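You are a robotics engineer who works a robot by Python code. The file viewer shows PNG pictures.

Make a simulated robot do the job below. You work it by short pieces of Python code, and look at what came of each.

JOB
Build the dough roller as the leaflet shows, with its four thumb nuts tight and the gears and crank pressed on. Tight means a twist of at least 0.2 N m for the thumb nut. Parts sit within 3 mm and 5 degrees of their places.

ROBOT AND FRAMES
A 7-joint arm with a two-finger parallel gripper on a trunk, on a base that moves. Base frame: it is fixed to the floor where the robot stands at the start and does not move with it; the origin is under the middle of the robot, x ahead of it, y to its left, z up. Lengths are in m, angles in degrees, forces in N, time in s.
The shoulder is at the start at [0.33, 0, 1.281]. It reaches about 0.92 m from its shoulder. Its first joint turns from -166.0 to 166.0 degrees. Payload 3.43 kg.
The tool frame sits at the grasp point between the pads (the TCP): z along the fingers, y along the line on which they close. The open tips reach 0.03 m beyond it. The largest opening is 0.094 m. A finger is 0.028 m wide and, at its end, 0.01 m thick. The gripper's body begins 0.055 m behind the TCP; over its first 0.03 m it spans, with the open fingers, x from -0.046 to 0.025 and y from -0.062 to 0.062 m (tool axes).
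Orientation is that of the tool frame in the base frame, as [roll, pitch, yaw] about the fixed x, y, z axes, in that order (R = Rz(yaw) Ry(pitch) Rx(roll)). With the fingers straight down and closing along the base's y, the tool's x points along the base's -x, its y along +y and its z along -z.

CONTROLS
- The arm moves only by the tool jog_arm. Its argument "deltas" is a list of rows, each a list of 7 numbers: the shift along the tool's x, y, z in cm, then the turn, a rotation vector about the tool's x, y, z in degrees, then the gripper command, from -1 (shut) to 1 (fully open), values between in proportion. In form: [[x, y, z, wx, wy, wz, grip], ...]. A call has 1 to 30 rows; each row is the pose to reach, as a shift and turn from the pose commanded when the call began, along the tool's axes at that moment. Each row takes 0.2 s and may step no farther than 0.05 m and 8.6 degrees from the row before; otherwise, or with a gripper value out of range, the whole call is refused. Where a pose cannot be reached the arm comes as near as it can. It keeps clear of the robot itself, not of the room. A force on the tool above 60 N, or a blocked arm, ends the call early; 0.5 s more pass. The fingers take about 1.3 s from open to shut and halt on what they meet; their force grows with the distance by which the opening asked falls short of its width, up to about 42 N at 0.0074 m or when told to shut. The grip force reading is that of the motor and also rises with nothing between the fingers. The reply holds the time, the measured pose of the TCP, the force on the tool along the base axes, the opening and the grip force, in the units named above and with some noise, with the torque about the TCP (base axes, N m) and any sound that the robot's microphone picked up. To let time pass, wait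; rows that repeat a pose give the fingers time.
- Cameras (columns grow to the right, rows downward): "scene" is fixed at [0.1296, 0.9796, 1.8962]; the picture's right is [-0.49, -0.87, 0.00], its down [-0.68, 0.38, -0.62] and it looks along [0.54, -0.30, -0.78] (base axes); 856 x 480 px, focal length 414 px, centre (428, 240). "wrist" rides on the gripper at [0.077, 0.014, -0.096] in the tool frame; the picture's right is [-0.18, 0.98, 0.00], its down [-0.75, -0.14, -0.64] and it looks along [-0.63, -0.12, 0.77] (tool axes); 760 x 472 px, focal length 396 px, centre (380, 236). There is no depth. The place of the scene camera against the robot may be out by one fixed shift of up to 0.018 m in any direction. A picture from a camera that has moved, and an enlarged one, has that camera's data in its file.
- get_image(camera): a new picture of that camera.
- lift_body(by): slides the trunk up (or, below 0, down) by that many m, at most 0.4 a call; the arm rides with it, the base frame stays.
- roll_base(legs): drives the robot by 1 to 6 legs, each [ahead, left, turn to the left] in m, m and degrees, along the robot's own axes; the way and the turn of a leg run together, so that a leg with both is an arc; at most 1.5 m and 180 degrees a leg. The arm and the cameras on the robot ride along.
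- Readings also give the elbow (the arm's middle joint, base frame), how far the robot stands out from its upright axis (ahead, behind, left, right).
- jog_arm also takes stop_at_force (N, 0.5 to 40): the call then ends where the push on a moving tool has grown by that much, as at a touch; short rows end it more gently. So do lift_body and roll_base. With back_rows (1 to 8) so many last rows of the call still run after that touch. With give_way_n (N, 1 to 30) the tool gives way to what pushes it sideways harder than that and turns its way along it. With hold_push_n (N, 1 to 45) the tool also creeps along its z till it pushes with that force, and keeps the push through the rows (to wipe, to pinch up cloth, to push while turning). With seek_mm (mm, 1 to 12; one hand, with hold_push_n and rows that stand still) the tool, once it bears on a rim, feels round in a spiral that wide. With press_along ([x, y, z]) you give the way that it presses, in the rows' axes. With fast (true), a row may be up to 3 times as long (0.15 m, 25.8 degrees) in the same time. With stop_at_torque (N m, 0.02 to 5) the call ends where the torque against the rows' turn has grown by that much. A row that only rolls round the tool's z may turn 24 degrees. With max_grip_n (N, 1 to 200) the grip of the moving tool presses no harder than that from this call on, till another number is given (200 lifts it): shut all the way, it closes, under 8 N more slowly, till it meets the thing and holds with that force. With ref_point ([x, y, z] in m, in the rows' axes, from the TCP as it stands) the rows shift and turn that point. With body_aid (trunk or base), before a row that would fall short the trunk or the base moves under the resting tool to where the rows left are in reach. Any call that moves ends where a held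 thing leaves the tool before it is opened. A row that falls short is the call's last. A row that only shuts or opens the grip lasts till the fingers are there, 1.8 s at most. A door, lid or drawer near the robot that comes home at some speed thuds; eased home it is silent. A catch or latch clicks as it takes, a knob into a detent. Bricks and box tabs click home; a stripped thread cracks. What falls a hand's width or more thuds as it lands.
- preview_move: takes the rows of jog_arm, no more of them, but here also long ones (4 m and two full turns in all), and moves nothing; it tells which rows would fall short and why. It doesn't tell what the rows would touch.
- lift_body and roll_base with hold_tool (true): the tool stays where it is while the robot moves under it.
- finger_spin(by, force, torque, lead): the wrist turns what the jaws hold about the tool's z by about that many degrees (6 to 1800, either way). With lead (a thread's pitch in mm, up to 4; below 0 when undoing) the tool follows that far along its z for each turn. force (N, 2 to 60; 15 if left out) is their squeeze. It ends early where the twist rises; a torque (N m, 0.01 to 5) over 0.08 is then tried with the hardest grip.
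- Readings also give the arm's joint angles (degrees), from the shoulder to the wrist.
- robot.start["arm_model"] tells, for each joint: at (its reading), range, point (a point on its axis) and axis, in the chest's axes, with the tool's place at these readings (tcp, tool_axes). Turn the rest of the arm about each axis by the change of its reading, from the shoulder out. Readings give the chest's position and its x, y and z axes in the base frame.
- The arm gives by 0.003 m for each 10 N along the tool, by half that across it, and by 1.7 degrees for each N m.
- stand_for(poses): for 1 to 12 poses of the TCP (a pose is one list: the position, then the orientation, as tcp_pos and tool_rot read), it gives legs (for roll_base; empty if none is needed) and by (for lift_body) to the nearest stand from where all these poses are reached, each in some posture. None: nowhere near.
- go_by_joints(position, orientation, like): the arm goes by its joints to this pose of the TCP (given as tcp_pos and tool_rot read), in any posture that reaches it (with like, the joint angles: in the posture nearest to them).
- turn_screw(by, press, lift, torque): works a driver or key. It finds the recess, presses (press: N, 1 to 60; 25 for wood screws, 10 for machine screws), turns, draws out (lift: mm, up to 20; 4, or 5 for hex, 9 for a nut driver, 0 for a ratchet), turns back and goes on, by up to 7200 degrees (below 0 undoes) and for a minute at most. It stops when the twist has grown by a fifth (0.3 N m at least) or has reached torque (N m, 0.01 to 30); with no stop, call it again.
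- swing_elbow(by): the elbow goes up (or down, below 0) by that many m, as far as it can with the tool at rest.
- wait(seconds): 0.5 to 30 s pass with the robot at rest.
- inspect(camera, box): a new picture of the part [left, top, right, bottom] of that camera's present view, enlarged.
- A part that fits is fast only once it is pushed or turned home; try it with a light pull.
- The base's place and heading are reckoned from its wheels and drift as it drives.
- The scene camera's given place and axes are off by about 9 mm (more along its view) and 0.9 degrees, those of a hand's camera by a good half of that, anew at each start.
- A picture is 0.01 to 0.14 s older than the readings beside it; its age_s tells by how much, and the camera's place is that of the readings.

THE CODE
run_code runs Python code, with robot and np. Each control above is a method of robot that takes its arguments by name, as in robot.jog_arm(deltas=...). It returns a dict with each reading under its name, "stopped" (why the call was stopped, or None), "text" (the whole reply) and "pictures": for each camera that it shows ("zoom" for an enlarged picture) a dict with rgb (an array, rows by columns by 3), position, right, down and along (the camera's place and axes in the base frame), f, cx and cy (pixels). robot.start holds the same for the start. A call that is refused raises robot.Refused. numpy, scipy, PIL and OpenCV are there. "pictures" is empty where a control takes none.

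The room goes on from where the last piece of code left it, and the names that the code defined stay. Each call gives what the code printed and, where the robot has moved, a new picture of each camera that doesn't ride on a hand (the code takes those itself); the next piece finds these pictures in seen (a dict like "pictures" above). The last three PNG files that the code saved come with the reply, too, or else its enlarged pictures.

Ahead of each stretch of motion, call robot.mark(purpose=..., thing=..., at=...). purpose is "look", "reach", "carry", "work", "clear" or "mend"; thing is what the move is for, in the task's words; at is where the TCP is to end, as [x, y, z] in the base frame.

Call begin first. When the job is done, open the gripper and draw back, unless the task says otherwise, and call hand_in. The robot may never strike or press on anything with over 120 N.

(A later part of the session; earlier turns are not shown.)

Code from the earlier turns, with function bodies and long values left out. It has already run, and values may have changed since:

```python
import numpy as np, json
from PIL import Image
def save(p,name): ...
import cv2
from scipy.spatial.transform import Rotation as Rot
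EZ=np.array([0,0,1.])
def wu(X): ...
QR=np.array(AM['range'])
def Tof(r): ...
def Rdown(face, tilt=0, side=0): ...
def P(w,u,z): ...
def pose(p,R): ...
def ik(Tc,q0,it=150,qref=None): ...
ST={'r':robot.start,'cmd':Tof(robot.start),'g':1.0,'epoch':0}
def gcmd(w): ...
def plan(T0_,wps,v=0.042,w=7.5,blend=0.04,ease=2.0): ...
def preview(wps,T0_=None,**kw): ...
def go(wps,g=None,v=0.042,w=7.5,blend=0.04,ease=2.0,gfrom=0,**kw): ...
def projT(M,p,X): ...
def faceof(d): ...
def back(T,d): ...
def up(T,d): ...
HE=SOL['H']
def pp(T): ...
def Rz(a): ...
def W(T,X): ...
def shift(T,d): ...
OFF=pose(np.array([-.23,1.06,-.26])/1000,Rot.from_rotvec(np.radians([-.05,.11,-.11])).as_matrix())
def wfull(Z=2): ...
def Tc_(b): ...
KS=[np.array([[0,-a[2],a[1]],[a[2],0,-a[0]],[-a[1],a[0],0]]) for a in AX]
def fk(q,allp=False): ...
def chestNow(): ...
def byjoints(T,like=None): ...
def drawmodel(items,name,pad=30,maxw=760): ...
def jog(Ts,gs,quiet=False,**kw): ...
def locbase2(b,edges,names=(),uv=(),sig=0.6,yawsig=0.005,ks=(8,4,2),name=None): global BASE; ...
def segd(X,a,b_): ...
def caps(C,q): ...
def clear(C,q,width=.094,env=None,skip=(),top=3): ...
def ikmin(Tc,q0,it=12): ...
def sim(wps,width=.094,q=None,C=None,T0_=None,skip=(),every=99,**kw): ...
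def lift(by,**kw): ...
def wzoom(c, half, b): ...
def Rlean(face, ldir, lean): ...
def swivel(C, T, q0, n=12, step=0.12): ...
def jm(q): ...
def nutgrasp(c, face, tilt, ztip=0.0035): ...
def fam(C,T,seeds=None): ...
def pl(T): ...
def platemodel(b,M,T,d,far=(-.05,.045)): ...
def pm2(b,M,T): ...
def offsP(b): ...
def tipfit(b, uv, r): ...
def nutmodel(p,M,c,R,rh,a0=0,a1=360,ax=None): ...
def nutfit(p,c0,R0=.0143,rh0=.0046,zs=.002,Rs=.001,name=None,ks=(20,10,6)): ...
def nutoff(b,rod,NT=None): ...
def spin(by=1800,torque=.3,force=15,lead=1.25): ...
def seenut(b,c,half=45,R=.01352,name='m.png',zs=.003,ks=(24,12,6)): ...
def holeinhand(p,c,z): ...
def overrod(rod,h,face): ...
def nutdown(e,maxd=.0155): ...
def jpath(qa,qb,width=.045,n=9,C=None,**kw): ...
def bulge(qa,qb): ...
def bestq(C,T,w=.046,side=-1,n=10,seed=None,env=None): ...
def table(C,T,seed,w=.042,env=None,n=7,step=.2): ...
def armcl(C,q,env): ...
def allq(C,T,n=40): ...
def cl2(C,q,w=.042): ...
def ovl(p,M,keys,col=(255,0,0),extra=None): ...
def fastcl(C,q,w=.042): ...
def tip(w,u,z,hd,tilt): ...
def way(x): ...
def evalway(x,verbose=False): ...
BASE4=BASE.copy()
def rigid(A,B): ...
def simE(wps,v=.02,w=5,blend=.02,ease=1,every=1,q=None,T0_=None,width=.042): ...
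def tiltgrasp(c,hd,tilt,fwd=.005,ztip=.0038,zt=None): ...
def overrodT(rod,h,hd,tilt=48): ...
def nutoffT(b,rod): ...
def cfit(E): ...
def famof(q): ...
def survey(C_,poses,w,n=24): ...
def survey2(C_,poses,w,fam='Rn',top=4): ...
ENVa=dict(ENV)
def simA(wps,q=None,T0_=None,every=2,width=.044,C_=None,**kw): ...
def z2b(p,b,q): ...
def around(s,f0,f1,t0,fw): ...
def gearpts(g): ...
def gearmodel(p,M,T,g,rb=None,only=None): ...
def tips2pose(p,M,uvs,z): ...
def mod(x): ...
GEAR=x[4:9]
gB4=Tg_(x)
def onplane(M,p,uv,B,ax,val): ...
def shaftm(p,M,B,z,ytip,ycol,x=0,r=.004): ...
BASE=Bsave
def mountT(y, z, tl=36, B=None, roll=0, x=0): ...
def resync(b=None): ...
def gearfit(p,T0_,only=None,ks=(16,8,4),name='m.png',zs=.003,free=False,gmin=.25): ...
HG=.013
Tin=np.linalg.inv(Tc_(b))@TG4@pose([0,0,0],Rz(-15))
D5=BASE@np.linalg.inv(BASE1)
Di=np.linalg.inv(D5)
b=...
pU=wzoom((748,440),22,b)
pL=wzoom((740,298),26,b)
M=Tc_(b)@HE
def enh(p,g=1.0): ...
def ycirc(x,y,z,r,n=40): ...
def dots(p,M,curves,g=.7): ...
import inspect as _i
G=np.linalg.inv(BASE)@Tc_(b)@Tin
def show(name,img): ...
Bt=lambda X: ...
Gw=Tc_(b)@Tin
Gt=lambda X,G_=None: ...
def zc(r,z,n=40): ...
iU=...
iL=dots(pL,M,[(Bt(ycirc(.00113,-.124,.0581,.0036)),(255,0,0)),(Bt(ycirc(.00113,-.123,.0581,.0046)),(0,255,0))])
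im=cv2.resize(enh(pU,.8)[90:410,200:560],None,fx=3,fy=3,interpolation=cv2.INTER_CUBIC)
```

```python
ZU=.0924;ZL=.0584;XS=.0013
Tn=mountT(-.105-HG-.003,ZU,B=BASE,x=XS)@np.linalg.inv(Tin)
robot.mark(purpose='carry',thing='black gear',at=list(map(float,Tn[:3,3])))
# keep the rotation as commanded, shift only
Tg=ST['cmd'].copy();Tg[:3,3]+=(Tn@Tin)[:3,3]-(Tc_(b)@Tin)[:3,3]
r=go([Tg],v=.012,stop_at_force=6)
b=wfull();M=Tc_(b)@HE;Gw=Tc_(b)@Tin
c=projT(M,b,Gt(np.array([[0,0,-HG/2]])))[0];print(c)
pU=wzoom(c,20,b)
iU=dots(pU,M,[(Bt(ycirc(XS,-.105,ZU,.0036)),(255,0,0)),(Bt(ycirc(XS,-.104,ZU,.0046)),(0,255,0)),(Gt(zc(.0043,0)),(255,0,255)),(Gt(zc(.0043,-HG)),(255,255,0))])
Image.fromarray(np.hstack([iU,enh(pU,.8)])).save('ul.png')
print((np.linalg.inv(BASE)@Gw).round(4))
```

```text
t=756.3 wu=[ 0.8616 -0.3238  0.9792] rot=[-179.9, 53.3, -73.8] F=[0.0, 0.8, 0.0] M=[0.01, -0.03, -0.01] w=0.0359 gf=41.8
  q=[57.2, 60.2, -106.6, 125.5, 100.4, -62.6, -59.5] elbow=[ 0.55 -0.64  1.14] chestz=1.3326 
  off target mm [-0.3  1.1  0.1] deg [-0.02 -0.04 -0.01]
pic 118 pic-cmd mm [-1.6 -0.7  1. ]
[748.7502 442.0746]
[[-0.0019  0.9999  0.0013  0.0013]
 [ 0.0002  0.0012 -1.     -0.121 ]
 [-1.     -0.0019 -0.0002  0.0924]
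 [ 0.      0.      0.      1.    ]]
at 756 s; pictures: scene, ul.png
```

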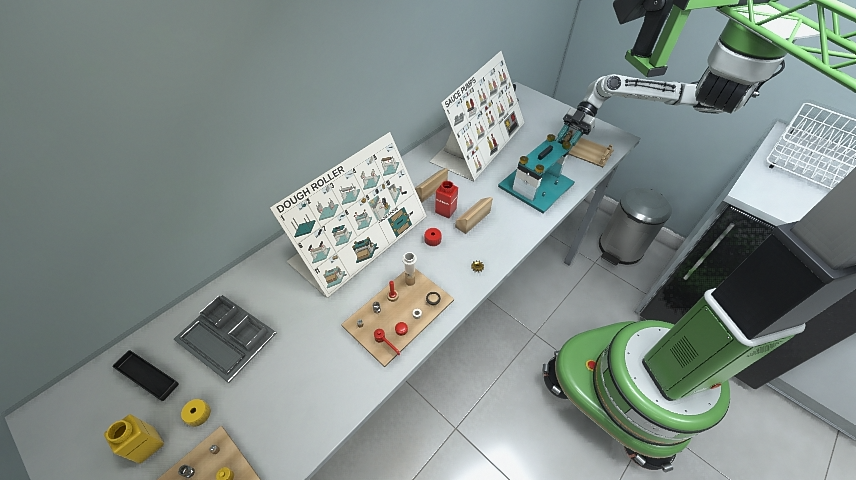

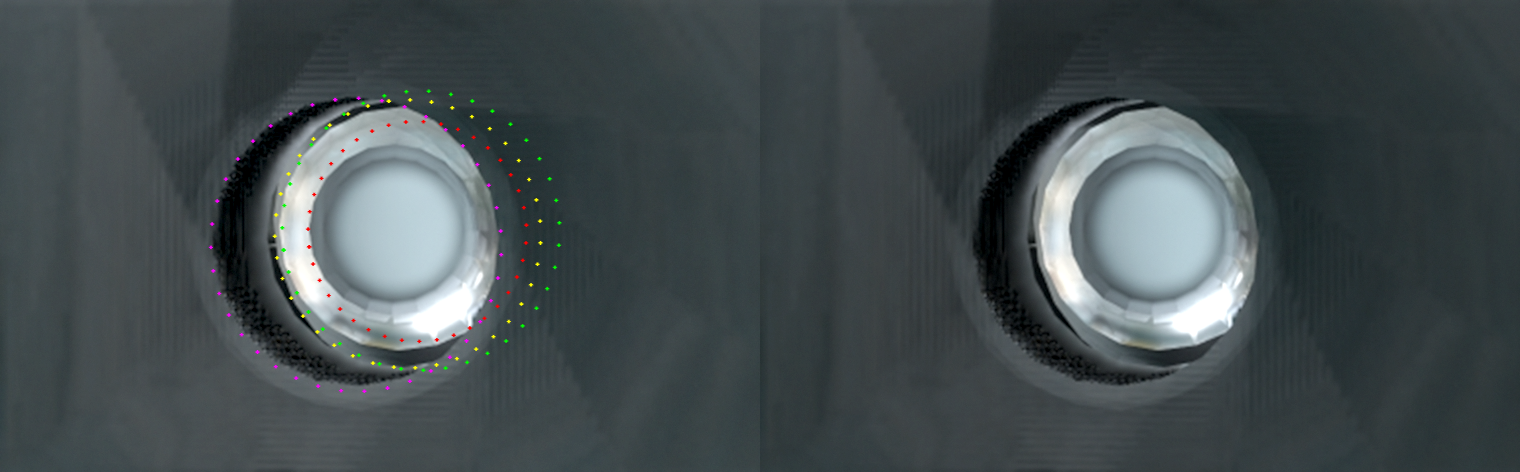

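```python
AX=BASE[:3,1].copy();BX=BASE[:3,0].copy()
T1=ST['cmd'].copy();T1[:3,3]+=BX*.0004-EZ*.0001+AX*.0015
T2=T1.copy();T2[:3,3]+=AX*.019
robot.mark(purpose='work',thing='black gear',at=list(map(float,T2[:3,3])))
r=go([T1,T2],v=.003,blend=.0005,ease=1,stop_at_force=8)
print(r['text'][-400:])
b=wfull();M=Tc_(b)@HE;Gw=Tc_(b)@Tin
print((np.linalg.inv(BASE)@Gw).round(4)); print((np.linalg.inv(BASE)@b['reply']@Tin)[:3,3].round(4))
c=projT(M,b,Gt(np.array([[0,0,-HG/2]])))[0]
pU=wzoom(c,20,b);pW=wzoom(c-[0,60],110,b)
Image.fromarray(np.hstack([enh(pU,.8),enh(pW,.8)])).save('ul.png')
```

```text
t=758.6 wu=[ 0.8615 -0.3083  0.98  ] rot=[-179.9, 53.2, -73.7] F=[-0.2, -3.1, 1.8] M=[-0.05, -0.01, 0.09] w=0.0359 gf=42.3
  q=[55.8, 60.1, -107.5, 126.6, 98.5, -60.9, -57.1] elbow=[ 0.55 -0.63  1.14] chestz=1.3316 ['heard: snap', "stopped in row 8: the force on the tool changed by as much as was asked; the commanded pose now lies on the row's line, as far along as the tool got"]
  off target mm [-1.3 -3.9  1. ] deg [-0.11 -0.07  0.09]
, up): [-0.528, 0.082]
robot x, y, heading: [0.2685, -0.0637, -15.1]
stands out: [0.765, 0.45, 0.316, 0.342]
chest position: [0.5828, -0.1484, 1.3316]
chest axes: [[0.9653, -0.261, -0.0002], [0.261, 0.9653, 0.0001], [0.0001, -0.0001, 1.0]]
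heard: snap
stopped in row 8: the force on the tool changed by as much as was asked; the commanded pose now lies on the row's line, as far along as the tool got
pic 119 pic-cmd mm [-0.5 -0.8  1.9]
[[ 0.0003  0.9999  0.0038  0.0017]
 [-0.0036  0.0038 -1.     -0.1044]
 [-1.      0.0003  0.0037  0.0922]
 [ 0.      0.      0.      1.    ]]
[ 0.0005 -0.1044  0.0933]
at 759 s; pictures: scene, ul.png
```

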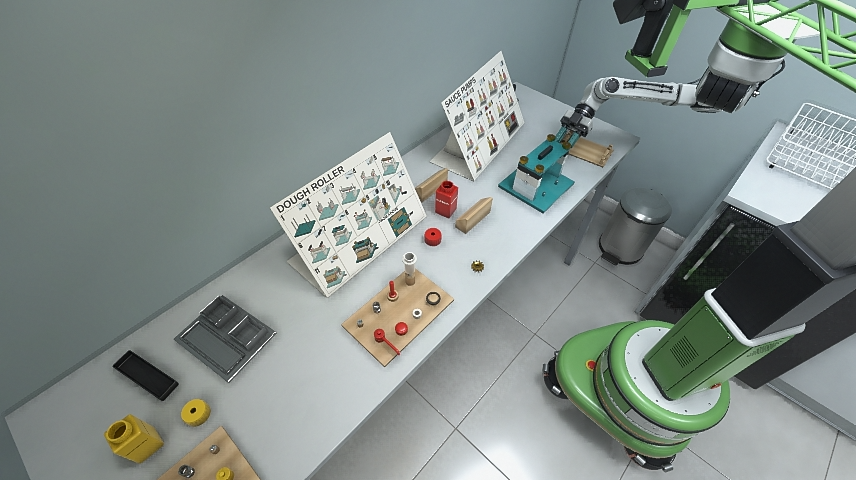

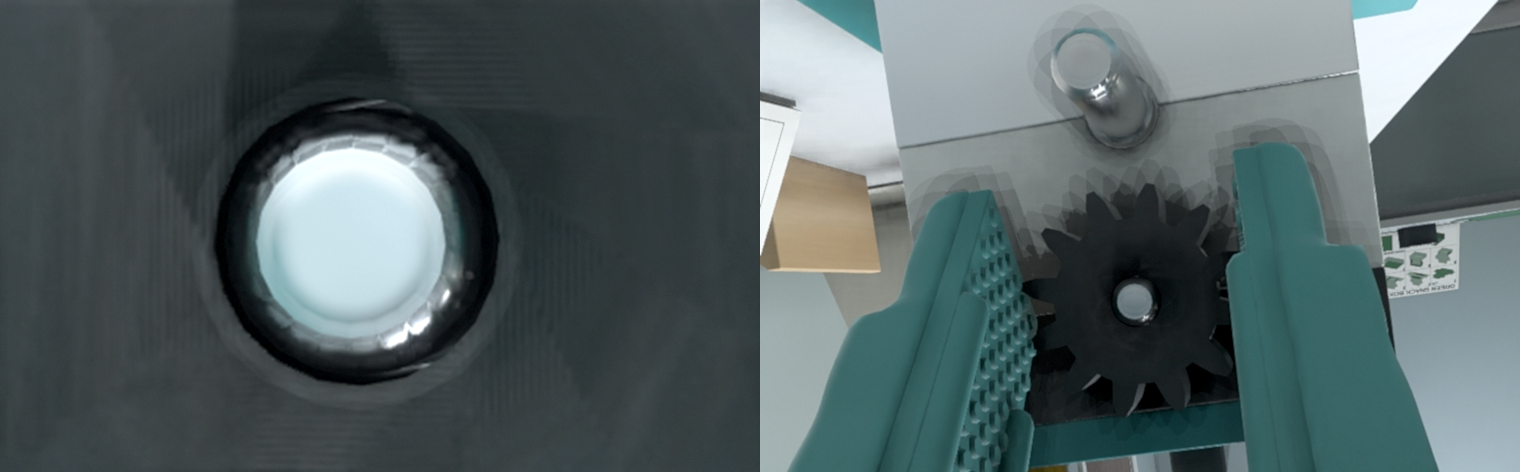

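```python
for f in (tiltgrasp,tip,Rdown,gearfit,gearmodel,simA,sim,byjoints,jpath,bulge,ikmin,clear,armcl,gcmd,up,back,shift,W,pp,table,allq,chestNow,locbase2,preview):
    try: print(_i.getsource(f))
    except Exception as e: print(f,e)
print(GEAR); print(ENVa)
```

```text
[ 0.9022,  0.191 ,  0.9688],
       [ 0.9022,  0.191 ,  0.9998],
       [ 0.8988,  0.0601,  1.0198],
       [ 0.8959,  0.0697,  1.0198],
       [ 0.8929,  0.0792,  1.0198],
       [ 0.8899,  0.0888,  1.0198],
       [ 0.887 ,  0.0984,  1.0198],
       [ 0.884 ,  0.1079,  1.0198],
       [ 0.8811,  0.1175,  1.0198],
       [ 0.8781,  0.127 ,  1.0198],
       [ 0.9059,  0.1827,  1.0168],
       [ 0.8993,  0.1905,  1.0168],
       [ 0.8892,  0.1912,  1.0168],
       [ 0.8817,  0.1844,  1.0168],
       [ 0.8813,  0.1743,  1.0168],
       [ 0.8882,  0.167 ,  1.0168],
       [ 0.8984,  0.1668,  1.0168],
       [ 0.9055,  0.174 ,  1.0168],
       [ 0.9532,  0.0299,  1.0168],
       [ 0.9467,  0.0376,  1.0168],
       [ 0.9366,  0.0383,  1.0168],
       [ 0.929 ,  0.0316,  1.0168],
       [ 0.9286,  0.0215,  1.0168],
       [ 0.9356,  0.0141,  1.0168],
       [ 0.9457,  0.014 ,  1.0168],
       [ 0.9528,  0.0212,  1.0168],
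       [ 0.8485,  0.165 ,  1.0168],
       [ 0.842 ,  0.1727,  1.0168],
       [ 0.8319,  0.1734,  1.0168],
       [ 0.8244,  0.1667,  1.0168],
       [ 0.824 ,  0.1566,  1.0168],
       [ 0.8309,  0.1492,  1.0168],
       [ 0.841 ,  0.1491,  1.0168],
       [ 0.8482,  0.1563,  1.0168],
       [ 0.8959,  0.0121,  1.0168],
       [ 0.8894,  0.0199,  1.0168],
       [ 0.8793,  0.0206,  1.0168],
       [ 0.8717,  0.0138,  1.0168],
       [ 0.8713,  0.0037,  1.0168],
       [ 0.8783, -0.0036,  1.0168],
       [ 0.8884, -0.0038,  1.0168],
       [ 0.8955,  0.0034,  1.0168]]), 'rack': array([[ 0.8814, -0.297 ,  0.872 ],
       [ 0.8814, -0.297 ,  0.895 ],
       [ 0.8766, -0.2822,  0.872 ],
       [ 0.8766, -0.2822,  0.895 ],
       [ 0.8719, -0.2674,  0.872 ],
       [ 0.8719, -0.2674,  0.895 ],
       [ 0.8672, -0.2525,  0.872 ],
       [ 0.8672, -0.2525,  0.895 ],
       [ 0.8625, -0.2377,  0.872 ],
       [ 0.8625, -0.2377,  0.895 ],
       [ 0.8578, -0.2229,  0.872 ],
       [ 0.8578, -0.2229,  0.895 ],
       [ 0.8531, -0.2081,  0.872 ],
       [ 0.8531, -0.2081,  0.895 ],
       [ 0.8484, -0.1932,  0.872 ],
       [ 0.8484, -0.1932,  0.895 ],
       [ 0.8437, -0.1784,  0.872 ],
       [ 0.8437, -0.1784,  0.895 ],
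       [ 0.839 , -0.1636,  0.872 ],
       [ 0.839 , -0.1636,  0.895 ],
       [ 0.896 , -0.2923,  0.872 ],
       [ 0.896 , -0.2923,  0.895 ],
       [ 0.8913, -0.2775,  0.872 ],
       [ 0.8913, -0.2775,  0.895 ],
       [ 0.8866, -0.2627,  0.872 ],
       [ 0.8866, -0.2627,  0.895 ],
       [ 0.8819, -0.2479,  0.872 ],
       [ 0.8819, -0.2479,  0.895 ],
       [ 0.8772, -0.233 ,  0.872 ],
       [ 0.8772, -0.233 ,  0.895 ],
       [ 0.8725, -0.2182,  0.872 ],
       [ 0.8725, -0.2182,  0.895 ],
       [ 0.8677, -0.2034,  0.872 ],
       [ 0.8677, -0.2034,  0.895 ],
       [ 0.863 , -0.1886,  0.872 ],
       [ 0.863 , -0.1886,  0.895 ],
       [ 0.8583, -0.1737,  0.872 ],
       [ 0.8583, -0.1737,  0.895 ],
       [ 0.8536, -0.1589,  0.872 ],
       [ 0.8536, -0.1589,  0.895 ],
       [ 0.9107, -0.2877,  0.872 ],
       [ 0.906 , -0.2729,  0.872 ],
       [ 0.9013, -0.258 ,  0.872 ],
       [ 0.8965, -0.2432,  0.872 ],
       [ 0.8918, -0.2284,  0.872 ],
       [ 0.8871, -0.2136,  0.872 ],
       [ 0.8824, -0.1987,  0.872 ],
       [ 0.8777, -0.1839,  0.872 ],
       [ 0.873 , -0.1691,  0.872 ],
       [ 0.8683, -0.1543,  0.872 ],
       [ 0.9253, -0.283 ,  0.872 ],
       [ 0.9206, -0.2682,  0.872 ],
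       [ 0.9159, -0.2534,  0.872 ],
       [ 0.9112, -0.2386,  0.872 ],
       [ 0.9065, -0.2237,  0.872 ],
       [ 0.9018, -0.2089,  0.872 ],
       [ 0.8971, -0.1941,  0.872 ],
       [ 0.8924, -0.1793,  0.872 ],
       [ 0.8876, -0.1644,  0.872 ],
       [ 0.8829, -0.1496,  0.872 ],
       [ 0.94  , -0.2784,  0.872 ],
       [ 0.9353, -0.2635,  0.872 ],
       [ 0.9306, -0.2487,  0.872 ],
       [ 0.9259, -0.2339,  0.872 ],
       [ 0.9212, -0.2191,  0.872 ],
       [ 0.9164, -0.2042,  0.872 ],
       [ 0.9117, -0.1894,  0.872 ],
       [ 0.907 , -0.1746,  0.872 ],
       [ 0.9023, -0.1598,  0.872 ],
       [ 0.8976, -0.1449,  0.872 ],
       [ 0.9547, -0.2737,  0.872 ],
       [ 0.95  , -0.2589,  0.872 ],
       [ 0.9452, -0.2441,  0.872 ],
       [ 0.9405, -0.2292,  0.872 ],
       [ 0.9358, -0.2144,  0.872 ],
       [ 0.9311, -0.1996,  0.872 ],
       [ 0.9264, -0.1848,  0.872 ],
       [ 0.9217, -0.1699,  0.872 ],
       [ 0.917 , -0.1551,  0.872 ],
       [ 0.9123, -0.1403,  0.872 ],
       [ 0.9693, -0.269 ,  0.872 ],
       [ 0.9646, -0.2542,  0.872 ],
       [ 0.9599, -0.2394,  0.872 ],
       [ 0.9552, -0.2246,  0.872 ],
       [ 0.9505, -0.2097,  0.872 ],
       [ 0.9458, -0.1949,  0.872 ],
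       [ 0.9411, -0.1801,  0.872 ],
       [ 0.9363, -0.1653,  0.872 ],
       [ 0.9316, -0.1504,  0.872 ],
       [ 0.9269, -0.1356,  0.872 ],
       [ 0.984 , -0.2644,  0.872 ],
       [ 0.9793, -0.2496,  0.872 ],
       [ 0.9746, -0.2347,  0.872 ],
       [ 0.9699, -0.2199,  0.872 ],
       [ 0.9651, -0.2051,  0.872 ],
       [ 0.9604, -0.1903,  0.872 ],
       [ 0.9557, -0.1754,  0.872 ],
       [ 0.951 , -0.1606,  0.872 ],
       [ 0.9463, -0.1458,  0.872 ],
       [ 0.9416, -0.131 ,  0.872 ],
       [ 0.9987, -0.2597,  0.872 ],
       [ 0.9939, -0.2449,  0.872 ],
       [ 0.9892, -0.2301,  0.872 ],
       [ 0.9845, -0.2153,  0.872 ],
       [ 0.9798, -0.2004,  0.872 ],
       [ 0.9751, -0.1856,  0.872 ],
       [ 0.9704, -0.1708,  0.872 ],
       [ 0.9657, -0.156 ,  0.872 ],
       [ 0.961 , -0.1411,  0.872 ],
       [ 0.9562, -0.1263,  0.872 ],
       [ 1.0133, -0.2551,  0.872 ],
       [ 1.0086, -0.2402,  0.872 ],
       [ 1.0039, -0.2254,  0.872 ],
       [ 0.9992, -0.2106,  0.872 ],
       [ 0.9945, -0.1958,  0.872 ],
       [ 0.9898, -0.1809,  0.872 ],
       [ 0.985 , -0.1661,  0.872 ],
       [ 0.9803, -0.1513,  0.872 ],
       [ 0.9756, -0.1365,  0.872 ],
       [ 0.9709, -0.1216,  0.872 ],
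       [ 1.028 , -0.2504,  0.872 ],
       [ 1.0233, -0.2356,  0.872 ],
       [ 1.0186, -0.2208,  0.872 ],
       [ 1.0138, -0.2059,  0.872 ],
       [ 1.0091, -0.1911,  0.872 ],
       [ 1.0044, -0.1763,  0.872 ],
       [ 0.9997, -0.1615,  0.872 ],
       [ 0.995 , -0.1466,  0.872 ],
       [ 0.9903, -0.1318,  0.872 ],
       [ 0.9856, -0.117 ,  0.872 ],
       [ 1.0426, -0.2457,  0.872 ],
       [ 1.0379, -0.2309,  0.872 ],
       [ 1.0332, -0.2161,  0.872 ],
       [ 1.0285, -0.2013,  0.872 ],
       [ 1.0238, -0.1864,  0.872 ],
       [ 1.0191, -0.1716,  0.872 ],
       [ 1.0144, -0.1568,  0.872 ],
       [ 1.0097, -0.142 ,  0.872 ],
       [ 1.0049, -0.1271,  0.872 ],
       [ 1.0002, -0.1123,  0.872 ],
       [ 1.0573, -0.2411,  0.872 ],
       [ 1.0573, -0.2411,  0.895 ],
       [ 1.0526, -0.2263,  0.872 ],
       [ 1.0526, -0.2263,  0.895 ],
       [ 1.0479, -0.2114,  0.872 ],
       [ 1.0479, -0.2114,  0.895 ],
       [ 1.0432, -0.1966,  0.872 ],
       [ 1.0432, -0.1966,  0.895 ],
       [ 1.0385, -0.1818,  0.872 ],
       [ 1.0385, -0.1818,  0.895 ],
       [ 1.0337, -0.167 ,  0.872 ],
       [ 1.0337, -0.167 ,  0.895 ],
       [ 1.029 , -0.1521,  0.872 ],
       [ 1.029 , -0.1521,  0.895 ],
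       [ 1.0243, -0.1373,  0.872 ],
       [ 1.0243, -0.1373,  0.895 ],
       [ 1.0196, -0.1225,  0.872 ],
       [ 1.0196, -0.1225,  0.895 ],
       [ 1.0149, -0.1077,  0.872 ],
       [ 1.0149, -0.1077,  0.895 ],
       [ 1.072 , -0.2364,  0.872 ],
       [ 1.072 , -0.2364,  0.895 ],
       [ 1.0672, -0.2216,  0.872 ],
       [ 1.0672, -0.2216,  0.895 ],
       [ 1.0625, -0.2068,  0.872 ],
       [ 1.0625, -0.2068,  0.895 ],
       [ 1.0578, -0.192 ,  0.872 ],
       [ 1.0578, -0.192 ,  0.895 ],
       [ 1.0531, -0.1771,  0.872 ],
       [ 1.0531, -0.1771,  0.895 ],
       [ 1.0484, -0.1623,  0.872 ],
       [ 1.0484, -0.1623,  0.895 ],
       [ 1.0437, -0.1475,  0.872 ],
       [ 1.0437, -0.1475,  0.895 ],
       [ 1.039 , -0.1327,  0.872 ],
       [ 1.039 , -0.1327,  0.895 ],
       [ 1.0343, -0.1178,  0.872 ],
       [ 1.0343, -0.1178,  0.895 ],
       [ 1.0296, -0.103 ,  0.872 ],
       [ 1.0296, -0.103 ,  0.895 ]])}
at 759 s; pictures: none, as the robot has not moved
```

```python
print(GEAR); print({k:(len(v),np.round(wu(v.min(0)),3) if False else None) for k,v in ENVa.items()})
```

```text
[ 0.0189  0.0127 10.3265  6.6559  2.3211]
{'leafD': (2025, None), 'strutD': (784, None), 'leafS': (2025, None), 'ketchup': (610, None), 'rampA': (498, None), 'rampB': (546, None), 'tray': (1995, None), 'pumpparts': (3116, None), 'asm': (304, None), 'rack': (180, None)}
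at 759 s; pictures: none, as the robot has not moved
```

```python
print(np.shape(gB4), gB4 if np.size(gB4)<5 else (wu(gB4[:3,3])))
X=BASE@np.linalg.inv(BASE4)
gB=W(X,gB4[:3,3] if np.ndim(gB4)==2 else gB4);print('gB now',wu(gB),'epoch1',wu(W(Di,gB)))
print('rot X',np.degrees(Rot.from_matrix(X[:3,:3]).as_rotvec()))
C=chestNow();q0=np.array(ST['r']['joint angles'],float);print(q0,QR.T)
ENVn={k:W(D5,v) for k,v in ENVa.items()}
for hd in (6,36,66,96,126):
    Tg=tiltgrasp(gB,hd,37,fwd=.0095,ztip=.0022,zt=gB[2]-.0134)
    Tp=back(Tg,.05)
    qs=allq(C,Tg,25)
    qs=sorted(qs,key=lambda q:np.abs(q-q0).max())
    print('hd',hd,len(qs))
    for q in qs[:3]: print('    ',q.round(0),'elbow',wu(W(C,fk(q,True)[1][3])).round(2),clear(C,q,.052,env=ENVn,top=3))
```

```text
(4, 4) [0.7987 0.2486 0.8746]
gB now [0.8004 0.2415 0.8743] epoch1 [0.805  0.2429 0.8749]
rot X [ 0.      0.     -0.4582]
[  55.8   60.1 -107.5  126.6   98.5  -60.9  -57.1] [[-164.  -66. -147.    2. -164. -115. -172.]
 [ 164.  124.  147.  147.  164.  115.  172.]]
Traceback (most recent call last):
  File "code212", line 10, in <module>
    qs=allq(C,Tg,25)
  File "code155", line 6, in allq
    q,e,_=ik(np.linalg.inv(C)@T,q0,40)
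          ~~^^^^^^^^^^^^^^^^^^^^^^^^^^
  File "code11", line 12, in ik
    T,Pj,Aj=fk(q,True)
            ~~^^^^^^^^
  File "code50", line 8, in fk
    Pj[i]=R@PT[i]+t;Aj[i]=R@AX[i];R=R@(I3+np.sin(th[i])*KS[i]+(1-np.cos(th[i]))*KS2[i]);t=Pj[i]-R@PT[i]
                          ~^~~~~~
ValueError: matmul: Input operand 1 does not have enough dimensions (has 0, gufunc core with signature (n?,k),(k,m?)->(n?,m?) requires 1)
at 759 s; pictures: none, as the robot has not moved
```

```python
UY=BASE[:3,1].copy();UX=BASE[:3,0].copy()
AX=np.array([[K[2,1],K[0,2],K[1,0]] for K in KS]);print(AX.round(3))
import types
def gl(f):
    out=set()
    def rec(co):
        out.update(co.co_names)
        for k in co.co_consts:
            if isinstance(k,types.CodeType): rec(k)
    rec(f.__code__);return out
used={}
for n,f in list(globals().items()):
    if isinstance(f,types.FunctionType):
        for g_ in gl(f):
            if g_ in globals() and not callable(globals()[g_]) and not isinstance(globals()[g_],types.ModuleType): used.setdefault(g_,[]).append(n)
print({k:v[:4] for k,v in used.items()})
print(np.round(chestNow()@fk(np.array(ST['r']['joint angles'],float)),3)[:3,3],ST['cmd'][:3,3])
```

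```text
[[ 0.    -0.    -1.   ]
 [-0.997  0.071 -0.   ]
 [-0.071 -0.997 -0.034]
 [-0.358 -0.006  0.934]
 [ 0.751  0.592  0.292]
 [ 0.618 -0.786  0.   ]
 [ 0.    -0.    -1.   ]]
{'robot': ['zoom', 'f', 'drive_to', 'wshot'], 'S0': ['mosaic'], 'MOS': ['mcrop'], 'EW': ['wu', 'P', 'faceof', 'wupts'], 'EU': ['wu', 'P', 'faceof', 'wupts'], 'T0': ['fk'], 'I3': ['fk'], 'QA': ['fk'], 'KS2': ['fk'], 'PT': ['fk'], 'KS': ['fk'], 'AX': ['fk'], 'OFF': ['pl', 'wfull', 'jog', 'relax'], 'HE0': ['HEof'], 'ST': ['f', 'drive_to', 'wshot', 'wfull'], 'TH': ['Rdown', 'chestT', 'drive_to', 'fitflat'], 'EZ': ['P', 'up', 'correct', 'wupts'], 'T': ['ik', 'interp', 'dist', 'jog'], 'QR': ['ik', 'marg', 'ikmin', 'jm'], 'LOG': ['wshot', 'wfull', 'add', 'BA'], 'HEN': ['wshot', '_wf'], 'HE': ['cal', 'overlay', 'fixcam', 'pinfix'], 'c_': ['ell', 'circ', 'edgefit', 'nutmodel'], 'OBS': ['add', 'BA'], 'SM': ['BA', 'sc', 'holes'], 'items': ['BA', 'clear', 'table', 'armcl'], 'EXTRA': ['BA'], 'x': ['BA', 'fitpose', 'fitflat', 'fixcam'], 'iS': ['BA', 'sc'], 'FING': ['BA'], 'SOL': ['BA', 'sc'], 'HX': ['BA'], 'BASE': ['onbase', 'pinfix', 'locate', 'bottom'], 'MP': ['pinfix', 'locate', 'locbase', 'pins'], 'ZT': ['sc', 'clear', 'nutgrasp'], 'Tin': ['model', 'offsP', 'nutoffT'], 'b': ['model'], 'zG2': ['mod'], 'bb': ['mod'], 'Mb': ['mod'], 'Tg_': ['mod'], 'zG': ['mod'], 'HX2': ['findholes', 'fitblock'], 'ZSTEP': ['wiggle_down'], 'RL': ['rollerfit'], 'MSb': ['model2'], 'ps': ['model2'], 'WALLW': ['clear', 'fastcl'], 'ENV': ['clear', 'table', 'ovl'], 'HAND': ['clear', 'fastcl'], 'PLD': ['pm2'], 'HP': ['offsP'], 'NT': ['overrod', 'overrodT'], 'NH': ['overrod', 'nutoff', 'overrodT', 'nutoffT'], 'C': ['bulge'], 'rng': ['allq'], 'ENVs': ['cl2'], 'XS': ['fastcl'], 'Tf_': ['evalway'], 'CS': ['evalway'], 'qf': ['evalway'], 'Di':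 ['simE', 'simA'], 'cn_': ['around'], 'ENVl': ['survey', 'survey2'], 'ENVa': ['simA'], 'BASE1': ['mountT'], 'GEAR': ['gearfit'], 'Gw': ['Gt']}
[ 0.914 -0.033  0.979] [ 0.9146 -0.0329  0.9793]
at 759 s; pictures: none, as the robot has not moved
```

```python
C=chestNow();q0=np.array(ST['r']['joint angles'],float)
ENVn={k:W(D5,v) for k,v in ENVa.items()}
for hd in (6,36,66,96,126):
    Tg=tiltgrasp(gB,hd,37,fwd=.0095,ztip=.0022,zt=gB[2]-.0134)
    qs=allq(C,Tg,25)
    qs=sorted(qs,key=lambda q:np.abs(q-q0).max())
    print('hd',hd,len(qs))
    for q in qs[:3]: print('    ',q.round(0),'elbow',wu(W(C,fk(q,True)[1][3])).round(2),clear(C,q,.052,env=ENVn,top=3))
print(faceof(gB4[:3,0]))
```

```text
hd 6 10
     [-77.  43. -70.  67.   4. -92. -81.] elbow [ 0.68 -0.11  1.07] [(0.05, 'body', 'table'), (0.088, 'body', 'pumpparts'), (0.092, 'finger', 'rampA')]
     [-94.  34. -12.  73. 153.  89.  63.] elbow [ 0.62 -0.11  1.04] [(0.05, 'body', 'table'), (0.088, 'body', 'pumpparts'), (0.092, 'finger', 'rampA')]
     [-84.  37. -30.  71. 163.  91.  70.] elbow [ 0.65 -0.11  1.06] [(0.05, 'body', 'table'), (0.088, 'body', 'pumpparts'), (0.092, 'finger', 'rampA')]
hd 36 3
     [  43.  -34. -131.   74.  -40.  -63. -155.] elbow [ 0.48 -0.09  1.04] [(0.05, 'body', 'table'), (0.087, 'finger', 'rampA'), (0.094, 'body', 'rampA')]
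     [-139.   81.  132.   88.  149.   21.  -68.] elbow [0.44 0.04 1.25] [(0.05, 'body', 'table'), (0.087, 'finger', 'rampA'), (0.094, 'body', 'rampA')]
     [ -60.   67.  -98.   75. -148.   68.   82.] elbow [ 0.8  -0.13  1.18] [(0.05, 'body', 'table'), (0.087, 'finger', 'rampA'), (0.092, 'elbow', 'asm')]
hd 66 7
     [ -47.   58. -107.   91.   23.  -54. -117.] elbow [ 0.8  -0.21  1.12] [(0.013, 'elbow', 'asm'), (0.024, 'fore', 'asm'), (0.05, 'body', 'table')]
     [ -48.   62. -112.   91.   24.  -52. -112.] elbow [ 0.81 -0.2   1.15] [(0.023, 'elbow', 'asm'), (0.034, 'fore', 'asm'), (0.05, 'body', 'table')]
     [ 39. -57. -93.  79. -31. -58. 134.] elbow [ 0.45 -0.01  1.13] [(0.05, 'body', 'table'), (0.071, 'body', 'rampA'), (0.088, 'finger', 'rampA')]
hd 96 10
     [ -43.   59. -103.   89.   49.  -42. -165.] elbow [ 0.81 -0.22  1.13] [(0.021, 'elbow', 'asm'), (0.028, 'fore', 'asm'), (0.036, 'body', 'rampA')]
     [ 50. -61. -92.  74. -25. -75.  99.] elbow [0.51 0.01 1.15] [(0.036, 'body', 'rampA'), (0.05, 'body', 'table'), (0.068, 'finger', 'rampA')]
     [ -47.   64.  -99.   67. -102.   36.  -16.] elbow [ 0.82 -0.2   1.16] [(0.036, 'body', 'rampA'), (0.044, 'elbow', 'asm'), (0.047, 'fore', 'asm')]
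hd 126 11
     [  71.  -43. -139.   64.   10.  -94.   98.] elbow [ 0.6  -0.06  1.08] [(0.027, 'body', 'rampA'), (0.05, 'body', 'table'), (0.052, 'wrist', 'rampA')]
     [-64.  38. -42.  73.  55. -79. 127.] elbow [ 0.71 -0.16  1.06] [(0.021, 'elbow', 'asm'), (0.027, 'body', 'rampA'), (0.033, 'fore', 'asm')]
     [-64.  38. -44.  73.  55. -79. 127.] elbow [ 0.71 -0.17  1.06] [(0.02, 'elbow', 'asm'), (0.027, 'body', 'rampA'), (0.032, 'fore', 'asm')]
-8.458378144931306
at 759 s; pictures: none, as the robot has not moved
```

```python
hdB=faceof(gB4[:3,0])-.46+75;print(hdB)
TgB=tiltgrasp(gB,hdB,37,fwd=.0095,ztip=.0022,zt=gB[2]-.0134)
TpB=up(TgB,.06)
for dz in (0,.08):
    Cz=up(C,dz);print('dz',dz)
    qs,_,_=ik(np.linalg.inv(Cz)@TgB,np.array([-48.,62,-112,91,24,-52,-112]),40)
    table(Cz,TgB,qs,.052,env=ENVn,n=8,step=.25)
TmB=mountT(-.091-HG,ZL,B=BASE,x=XS,roll=0)@np.linalg.inv(Tin)
for dz in (0,.08):
    Cz=up(C,dz);print('mount dz',dz)
    qs,_,_=ik(np.linalg.inv(Cz)@TmB,q0,40)
    print(qs.round(0),clear(Cz,qs,.036,env=ENVn,top=5,skip=('asm',)))
    table(Cz,TmB,qs,.036,env=ENVn,n=5,step=.25)
```

```text
66.08162185506869
dz 0
    [ -80.   22.  -30.   87.    3.  -69. -168.] elbow [ 0.61 -0.18  1.  ] arm 0.12 ('wrist', 'rampA')
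    [ -72.   23.  -41.   87.    5.  -69. -164.] elbow [ 0.63 -0.19  1.  ] arm 0.113 ('elbow', 'asm')
    [ -65.   25.  -52.   87.    7.  -68. -159.] elbow [ 0.65 -0.2   1.01] arm 0.098 ('elbow', 'asm')
    [ -58.   28.  -62.   88.   10.  -67. -154.] elbow [ 0.67 -0.21  1.01] arm 0.08 ('elbow', 'asm')
    [ -53.   33.  -73.   89.   13.  -66. -148.] elbow [ 0.69 -0.21  1.03] arm 0.06 ('elbow', 'asm')
    [ -49.   38.  -83.   89.   16.  -64. -142.] elbow [ 0.72 -0.22  1.04] arm 0.038 ('elbow', 'asm')
    [ -47.   44.  -92.   90.   19.  -61. -134.] elbow [ 0.75 -0.22  1.07] arm 0.018 ('elbow', 'asm')
    [ -46.   51. -100.   90.   21.  -58. -126.] elbow [ 0.78 -0.22  1.09] arm 0.007 ('elbow', 'asm')
    [ -47.   58. -108.   91.   23.  -54. -117.] elbow [ 0.8  -0.21  1.13] arm 0.014 ('elbow', 'asm')
    [ -48.   65. -115.   91.   24.  -50. -108.] elbow [ 0.82 -0.2   1.16] arm 0.033 ('elbow', 'asm')
    [ -51.   72. -122.   91.   25.  -46.  -98.] elbow [ 0.83 -0.18  1.2 ] arm 0.058 ('elbow', 'asm')
    [ -54.   78. -129.   91.   24.  -41.  -89.] elbow [ 0.83 -0.16  1.23] arm 0.075 ('fore', 'asm')
    [ -57.   83. -136.   91.   22.  -37.  -79.] elbow [ 0.83 -0.14  1.26] arm 0.088 ('fore', 'asm')
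    [ -61.   87. -142.   90.   20.  -33.  -69.] elbow [ 0.82 -0.12  1.28] arm 0.099 ('fore', 'asm')
dz 0.08
    [ -84.   20.  -25.   74.    2.  -56. -168.] elbow [ 0.6  -0.18  1.08] arm 0.12 ('wrist', 'rampA')
    [ -77.   21.  -36.   74.    3.  -55. -164.] elbow [ 0.61 -0.19  1.08] arm 0.12 ('wrist', 'rampA')
    [ -70.   23.  -48.   74.    5.  -55. -160.] elbow [ 0.63 -0.19  1.08] arm 0.113 ('elbow', 'asm')
    [ -63.   25.  -59.   75.    7.  -54. -155.] elbow [ 0.65 -0.2   1.09] arm 0.099 ('elbow', 'asm')
    [ -57.   29.  -70.   75.    9.  -53. -150.] elbow [ 0.67 -0.21  1.09] arm 0.083 ('elbow', 'asm')
    [ -53.   33.  -80.   76.   12.  -52. -143.] elbow [ 0.69 -0.21  1.11] arm 0.067 ('elbow', 'asm')
    [ -51.   39.  -90.   76.   14.  -50. -135.] elbow [ 0.72 -0.21  1.12] arm 0.054 ('elbow', 'asm')
    [ -50.   45.  -99.   77.   16.  -48. -127.] elbow [ 0.74 -0.21  1.14] arm 0.047 ('elbow', 'asm')
    [ -50.   51. -108.   77.   17.  -45. -117.] elbow [ 0.77 -0.2   1.17] arm 0.049 ('elbow', 'asm')
    [ -52.   57. -116.   77.   18.  -42. -108.] elbow [ 0.78 -0.19  1.2 ] arm 0.061 ('elbow', 'asm')
    [ -54.   63. -123.   77.   18.  -38.  -98.] elbow [ 0.8  -0.17  1.22] arm 0.075 ('fore', 'asm')
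    [ -57.   68. -130.   77.   18.  -35.  -88.] elbow [ 0.8  -0.15  1.25] arm 0.085 ('fore', 'asm')
    [ -60.   72. -137.   77.   16.  -32.  -77.] elbow [ 0.8  -0.14  1.27] arm 0.095 ('fore', 'asm')
    [ -64.   76. -144.   76.   13.  -29.  -66.] elbow [ 0.8  -0.12  1.29] arm 0.102 ('fore', 'asm')
mount dz 0
[  57.   56. -110.  123.   96.  -62.  -61.] [(0.041, 'cam', 'rack'), (0.052, 'cam', 'table'), (0.076, 'body', 'rack'), (0.093, 'finger', 'rack'), (0.097, 'body', 'table')]
    [  66.   12.  -87.  122.   73. -111.  -65.] elbow [ 0.53 -0.4   0.97] arm 0.078 ('elbow', 'rack')
    [  68.   20.  -93.  123.   78. -103.  -63.] elbow [ 0.52 -0.45  0.98] arm 0.09 ('elbow', 'rack')
    [ 66.  28. -98. 123.  82. -94. -61.] elbow [ 0.52 -0.49  1.  ] arm 0.1 ('wrist', 'asm')
    [  64.   37. -101.  123.   86.  -84.  -60.] elbow [ 0.52 -0.54  1.03] arm 0.1 ('wrist', 'asm')
    [  61.   46. -105.  123.   90.  -74.  -60.] elbow [ 0.53 -0.58  1.06] arm 0.1 ('wrist', 'asm')
    [  58.   54. -109.  123.   95.  -65.  -60.] elbow [ 0.54 -0.61  1.1 ] arm 0.1 ('wrist', 'asm')
    [  54.   62. -112.  123.   99.  -55.  -62.] elbow [ 0.56 -0.64  1.14] arm 0.1 ('wrist', 'asm')
    [  50.   69. -116.  123.  105.  -46.  -64.] elbow [ 0.59 -0.65  1.19] arm 0.1 ('wrist', 'asm')
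    [  46.   76. -120.  122.  112.  -39.  -68.] elbow [ 0.61 -0.66  1.22] arm 0.1 ('wrist', 'asm')
    [  41.   82. -123.  121.  120.  -32.  -73.] elbow [ 0.64 -0.66  1.26] arm 0.1 ('wrist', 'asm')
    [  37.   86. -125.  120.  130.  -28.  -80.] elbow [ 0.66 -0.65  1.28] arm 0.1 ('wrist', 'asm')
mount dz 0.08
[  57.   50. -115.  112.   93.  -61.  -70.] [(0.041, 'cam', 'rack'), (0.052, 'cam', 'table'), (0.076, 'body', 'rack'), (0.093, 'finger', 'rack'), (0.097, 'body', 'table')]
    [  79.    7.  -98.  111.   64. -109.  -79.] elbow [ 0.53 -0.37  1.04] arm 0.1 ('wrist', 'asm')
    [  75.   15. -101.  111.   70. -101.  -76.] elbow [ 0.52 -0.41  1.05] arm 0.1 ('wrist', 'asm')
    [  71.   23. -103.  112.   76.  -92.  -73.] elbow [ 0.51 -0.46  1.07] arm 0.1 ('wrist', 'asm')
    [  67.   31. -106.  112.   81.  -83.  -72.] elbow [ 0.51 -0.5   1.09] arm 0.1 ('wrist', 'asm')
    [  63.   39. -110.  112.   86.  -74.  -70.] elbow [ 0.52 -0.54  1.12] arm 0.1 ('wrist', 'asm')
    [  58.   47. -113.  112.   91.  -65.  -70.] elbow [ 0.54 -0.58  1.15] arm 0.1 ('wrist', 'asm')
    [  54.   54. -117.  112.   97.  -56.  -71.] elbow [ 0.56 -0.61  1.18] arm 0.1 ('wrist', 'asm')
    [  49.   61. -120.  112.  103.  -47.  -73.] elbow [ 0.59 -0.63  1.22] arm 0.1 ('wrist', 'asm')
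    [  44.   67. -124.  111.  110.  -39.  -76.] elbow [ 0.62 -0.64  1.25] arm 0.1 ('wrist', 'asm')
    [  40.   73. -127.  111.  119.  -33.  -81.] elbow [ 0.64 -0.64  1.28] arm 0.1 ('wrist', 'asm')
    [  35.   77. -130.  109.  129.  -29.  -88.] elbow [ 0.67 -0.64  1.3 ] arm 0.1 ('wrist', 'asm')
at 759 s; pictures: none, as the robot has not moved
```

```python
Ta=shift(ST['cmd'],-UY*.035)
Tb_=shift(ST['cmd'],-UY*.05-UX*.04+EZ*.13)
qa=simA([Di@Ta,Di@Tb_],width=.052,every=2)
TpB=pose(back(TgB,.03)[:3,3]+EZ*.07,TgB[:3,:3]);print(wu(TpB[:3,3]))
qb,_,_=ik(np.linalg.inv(C)@TpB,np.array([-54.,80,-125,95,24,-41,-89]),40);print(qb.round(0),bulge(qa,qb))
jpath(qa,qb,.052,n=11,env=ENVn)
simA([Di@back(TgB,.03),Di@TgB],q=qb,T0_=Di@TpB,width=.052,every=1)
```

```text
[ 0.876 -0.316  0.98 ] [  56.   60. -107.  126.  100.  -62.  -59.]  [(0.015, 'finger', 'asm'), (0.015, 'finger', 'asm')]
[ 0.86  -0.347  1.032] [  61.   65. -101.  130.  107.  -65.  -58.]  [(0.043, 'finger', 'asm'), (0.044, 'finger', 'asm')]
[ 0.839 -0.354  1.1  ] [ 64.  70. -93. 137. 115. -67. -53.]  [(0.088, 'finger', 'asm'), (0.091, 'finger', 'asm')]
[ 0.836 -0.356  1.11 ] [ 64.  71. -92. 138. 116. -68. -52.]  [(0.094, 'finger', 'asm'), (0.098, 'finger', 'asm')]
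worst 0.015
[0.7896 0.2172 0.9894]
[ -47.   83. -119.  106.   32.  -52.  -97.] 0.14292842580322845
[ 0.82  -0.357  1.109] 89 lean 53 elbow [ 0.51 -0.67  1.21] [(0.094, 'finger', 'asm'), (0.098, 'finger', 'asm')]
[ 0.855 -0.326  1.082] 105 lean 47 elbow [ 0.57 -0.67  1.21] [(0.051, 'finger', 'asm'), (0.053, 'finger', 'asm')]
[ 0.884 -0.287  1.057] 119 lean 41 elbow [ 0.64 -0.65  1.22] [(0.015, 'finger', 'asm'), (0.017, 'finger', 'asm')]
[ 0.909 -0.241  1.035] 133 lean 35 elbow [ 0.7  -0.62  1.22] [(0.0, 'finger', 'asm'), (0.029, 'finger', 'asm')]
[ 0.927 -0.188  1.016] 146 lean 29 elbow [ 0.76 -0.58  1.23] [(0.0, 'finger', 'asm'), (0.02, 'body', 'asm')]
[ 0.936 -0.128  1.001] 159 lean 25 elbow [ 0.8  -0.53  1.24] [(0.002, 'finger', 'asm'), (0.017, 'body', 'asm')]
[ 0.935 -0.063  0.99 ] 173 lean 22 elbow [ 0.84 -0.47  1.24] [(0.008, 'finger', 'asm'), (0.009, 'body', 'asm')]
[0.922 0.007 0.984] -172 lean 23 elbow [ 0.86 -0.4   1.25] [(0.011, 'body', 'asm'), (0.038, 'finger', 'rampA')]
[0.895 0.079 0.982] -155 lean 26 elbow [ 0.87 -0.33  1.25] [(0.016, 'finger', 'rampA'), (0.042, 'finger', 'rampA')]
[0.851 0.151 0.984] -136 lean 31 elbow [ 0.87 -0.26  1.26] [(0.033, 'finger', 'rampA'), (0.08, 'finger', 'rampA')]
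[0.79  0.217 0.989] -114 lean 37 elbow [ 0.86 -0.2   1.27] [(0.095, 'finger', 'rampA'), (0.12, 'body', 'rampA')]
[0.795 0.218 0.982] [ -47.   82. -120.  106.   31.  -52.  -97.]  [(0.092, 'finger', 'rampA'), (0.115, 'body', 'rampA')]
[0.795 0.218 0.957] [ -48.   79. -121.  103.   28.  -51.  -97.]  [(0.089, 'finger', 'rampA'), (0.099, 'fore', 'asm')]
[0.796 0.221 0.924] [ -49.   75. -123.   98.   25.  -48.  -96.]  [(0.075, 'fore', 'asm'), (0.079, 'body', 'table')]
[0.8   0.23  0.903] [ -51.   73. -123.   93.   25.  -46.  -97.]  [(0.057, 'body', 'table'), (0.063, 'fore', 'asm')]
[0.802 0.235 0.896] [ -51.   72. -123.   91.   25.  -45.  -97.]  [(0.05, 'body', 'table'), (0.061, 'fore', 'asm')]
worst 0.05
at 759 s; pictures: none, as the robot has not moved
```

```python
def jrot(qa,qb,s): return (C@fk(qa+(qb-qa)*s))[:3,:3]
Ta=shift(ST['cmd'],-UY*.035+EZ*.005)
way=[Ta,pose(P(.885,-.345,1.09),jrot(qa,qb,.08)),pose(P(.915,-.17,1.115),jrot(qa,qb,.42)),pose(P(.87,.06,1.10),jrot(qa,qb,.75)),TpB]
qe=simA([Di@T_ for T_ in way],width=.052,every=2,blend=[.015,.06,.08,.08])
print(wu(W(C,fk(qe,True)[1][3])))
simA([Di@back(TgB,.03),Di@TgB],q=qe,T0_=Di@TpB,width=.052,every=1)
```

```text
[ 0.876 -0.316  0.981] [  56.   61. -107.  126.  100.  -62.  -59.]  [(0.016, 'finger', 'asm'), (0.016, 'finger', 'asm')]
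[ 0.888 -0.341  1.036] [ 55.  66. -98. 127. 107. -67. -60.]  [(0.037, 'finger', 'asm'), (0.04, 'finger', 'asm')]
[ 0.904 -0.311  1.091] [ 46.  71. -91. 130. 107. -69. -59.]  [(0.055, 'finger', 'asm'), (0.056, 'finger', 'asm')]
[ 0.913 -0.261  1.102] [ 36.  74. -89. 132. 101. -69. -61.]  [(0.045, 'finger', 'asm'), (0.067, 'finger', 'asm')]
[ 0.919 -0.208  1.109] [ 26.  76. -89. 133.  94. -69. -63.]  [(0.05, 'finger', 'asm'), (0.091, 'finger', 'asm')]
[ 0.919 -0.153  1.112] [ 16.  79. -90. 133.  87. -70. -65.]  [(0.054, 'finger', 'asm'), (0.081, 'finger', 'asm')]
[ 0.912 -0.096  1.111] [  6.  81. -92. 133.  80. -70. -68.]  [(0.05, 'finger', 'asm'), (0.082, 'finger', 'asm')]
[ 0.899 -0.038  1.107] [ -3.  82. -94. 131.  73. -70. -72.]  [(0.051, 'finger', 'asm'), (0.112, 'finger', 'asm')]
[0.886 0.02  1.101] [-13.  83. -97. 128.  66. -70. -77.]  [(0.09, 'finger', 'asm'), (0.106, 'body', 'asm')]
[0.868 0.074 1.085] [ -22.   84. -101.  125.   58.  -68.  -83.]  [(0.108, 'body', 'asm'), (0.12, 'finger', 'ketchup')]
[0.845 0.124 1.057] [ -30.   82. -106.  120.   49.  -65.  -89.]  [(0.102, 'finger', 'rampA'), (0.116, 'finger', 'ketchup')]
[0.82  0.171 1.024] [ -38.   80. -111.  114.   39.  -61.  -96.]  [(0.086, 'finger', 'rampA'), (0.13, 'finger', 'ketchup')]
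[0.798 0.212 0.994] [ -45.   78. -115.  107.   33.  -57. -102.]  [(0.091, 'finger', 'rampA'), (0.117, 'fore', 'asm')]
[0.795 0.218 0.99 ] [ -46.   78. -115.  106.   32.  -56. -102.]  [(0.095, 'finger', 'rampA'), (0.115, 'fore', 'asm')]
worst 0.016
[ 0.8537 -0.2052  1.2396]
[0.795 0.218 0.982] [ -46.   77. -116.  106.   31.  -55. -102.]  [(0.092, 'finger', 'rampA'), (0.108, 'fore', 'asm')]
[0.795 0.218 0.957] [ -46.   75. -117.  103.   28.  -54. -102.]  [(0.089, 'fore', 'asm'), (0.089, 'finger', 'rampA')]
[0.796 0.221 0.924] [ -47.   71. -119.   98.   25.  -51. -102.]  [(0.065, 'fore', 'asm'), (0.066, 'elbow', 'asm')]
[0.8   0.23  0.903] [ -49.   69. -119.   93.   25.  -49. -102.]  [(0.051, 'elbow', 'asm'), (0.053, 'fore', 'asm')]
[0.802 0.235 0.896] [ -50.   69. -119.   91.   25.  -48. -103.]  [(0.047, 'elbow', 'asm'), (0.05, 'body', 'table')]
worst 0.047
at 759 s; pictures: none, as the robot has not moved
```

```python
Th=ST['cmd'].copy()
robot.mark(purpose='work',thing='black gear',at=list(map(float,shift(Th,-UY*.002)[:3,3])))
r=jog([shift(Th,-UY*d) for d in(.0008,.0016,.0022,.0022,.0022)],[-1]*5,stop_at_force=9)
print(r['text'][:500])
print((np.linalg.inv(BASE)@Tof(r)@OFF@Tin)[:3,3].round(4))
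```

```text
t=759.8 wu=[ 0.8613 -0.309   0.9793] rot=[-179.9, 53.2, -73.7] F=[-1.0, 1.6, 1.8] M=[0.01, -0.01, 0.04] w=0.0359 gf=41.8
  q=[55.9, 60.1, -107.4, 126.5, 98.7, -61.0, -57.3] elbow=[ 0.55 -0.63  1.14] chestz=1.3316 ['mean force: [-0.42, 1.42, 1.6]']
  off target mm [-1.4  1.5  0.3] deg [-0.11 -0.07  0.09]
time: 759.8
tcp_pos: [0.9144, -0.0336, 0.9793]
tool_rot: [-179.9, 53.2, -73.7]
contact_force: [-1.0, 1.6, 1.8]
mean force: [-0.42, 1.42, 1.6]
torque: [0.01, -0.01, 0.04]
gripper_width: 0.0359
grasp_force: 41.8
joint angles: [55.9, 60.1, -107.4, 126.5, 98.7, -61.0, -57.3]
elbow: [0.7174, -0.4357, 1.1416]
joints allow a turn about the tool's z of: [270.0, -110.0]
trunk travel left (down, up): [-0.528, 0.082]
robot x, y, heading: [0.2685, -0.0637, -15.1]
stands out: [0.766, 0.45, 0.316, 0.342]
ches
[ 0.0003 -0.1051  0.0926]
at 760 s; pictures: scene
```

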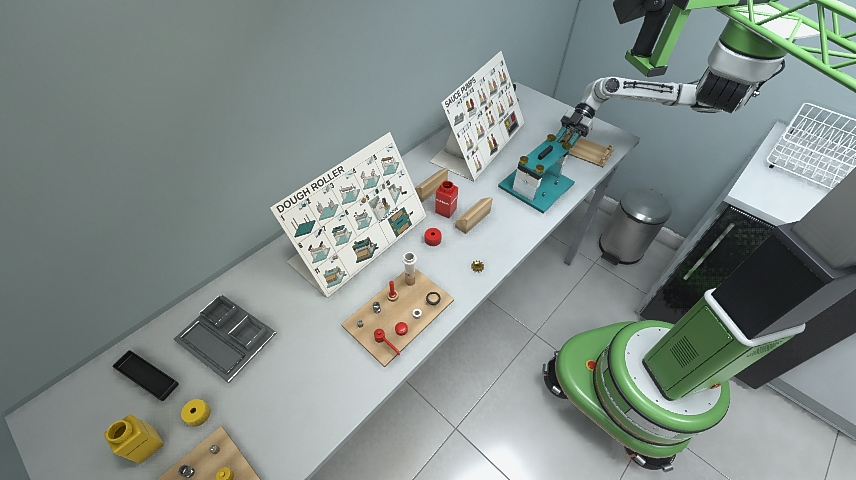

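```python
Tq=shift(Th,-UY*.0012)
Ta=shift(Tq,-UY*.035+EZ*.004)
robot.mark(purpose='clear',thing='black gear',at=list(map(float,Ta[:3,3])))
g_=gcmd(.052)
r=jog([Tq,Tq,Tq]+plan(Tq,[Ta],v=.02),[g_]*(3+len(plan(Tq,[Ta],v=.02))),stop_at_force=8)
b=wfull();M=Tc_(b)@HE
TGk=mountT(-.1045,ZU,B=BASE,x=XS-.0003)@pose([0,0,0],Rz(15))
c=projT(M,b,TGk[:3,3][None])[0]
pW=wzoom(c-[0,50],90,b)
TGk=gearfit(pW,TGk,name='m.png');print((np.linalg.inv(BASE)@TGk).round(4))
Image.fromarray(enh(pW,.7)).save('ul.png')
```

```text
t=762.4 wu=[ 0.8619 -0.3439  0.9828] rot=[-179.9, 53.3, -73.7] F=[0.1, 0.1, 0.4] M=[-0.02, 0.0, 0.01] w=0.0521 gf=0.1
  q=[58.3, 61.2, -105.1, 124.1, 103.3, -64.4, -62.1] elbow=[ 0.54 -0.64  1.15] chestz=1.3316 
  off target mm [ 0.1  0.6 -0.2] deg [-0.02 -0.04  0.09]
pic 120 pic-cmd mm [ 0.6 -0.5  1.1]
edgefit n 143 median |res| 0.36 >2px 14
gear [ 0.8614 -0.2904  0.9707] moved [-0.05  0.27  3.5 ] [0.03 0.   0.  ] sd [0.04 0.06 0.44]
[[ 0.2593  0.9658 -0.      0.0012]
 [ 0.     -0.     -1.     -0.108 ]
 [-0.9658  0.2593 -0.      0.0925]
 [ 0.      0.      0.      1.    ]]
at 762 s; pictures: scene, m.png, ul.png
```

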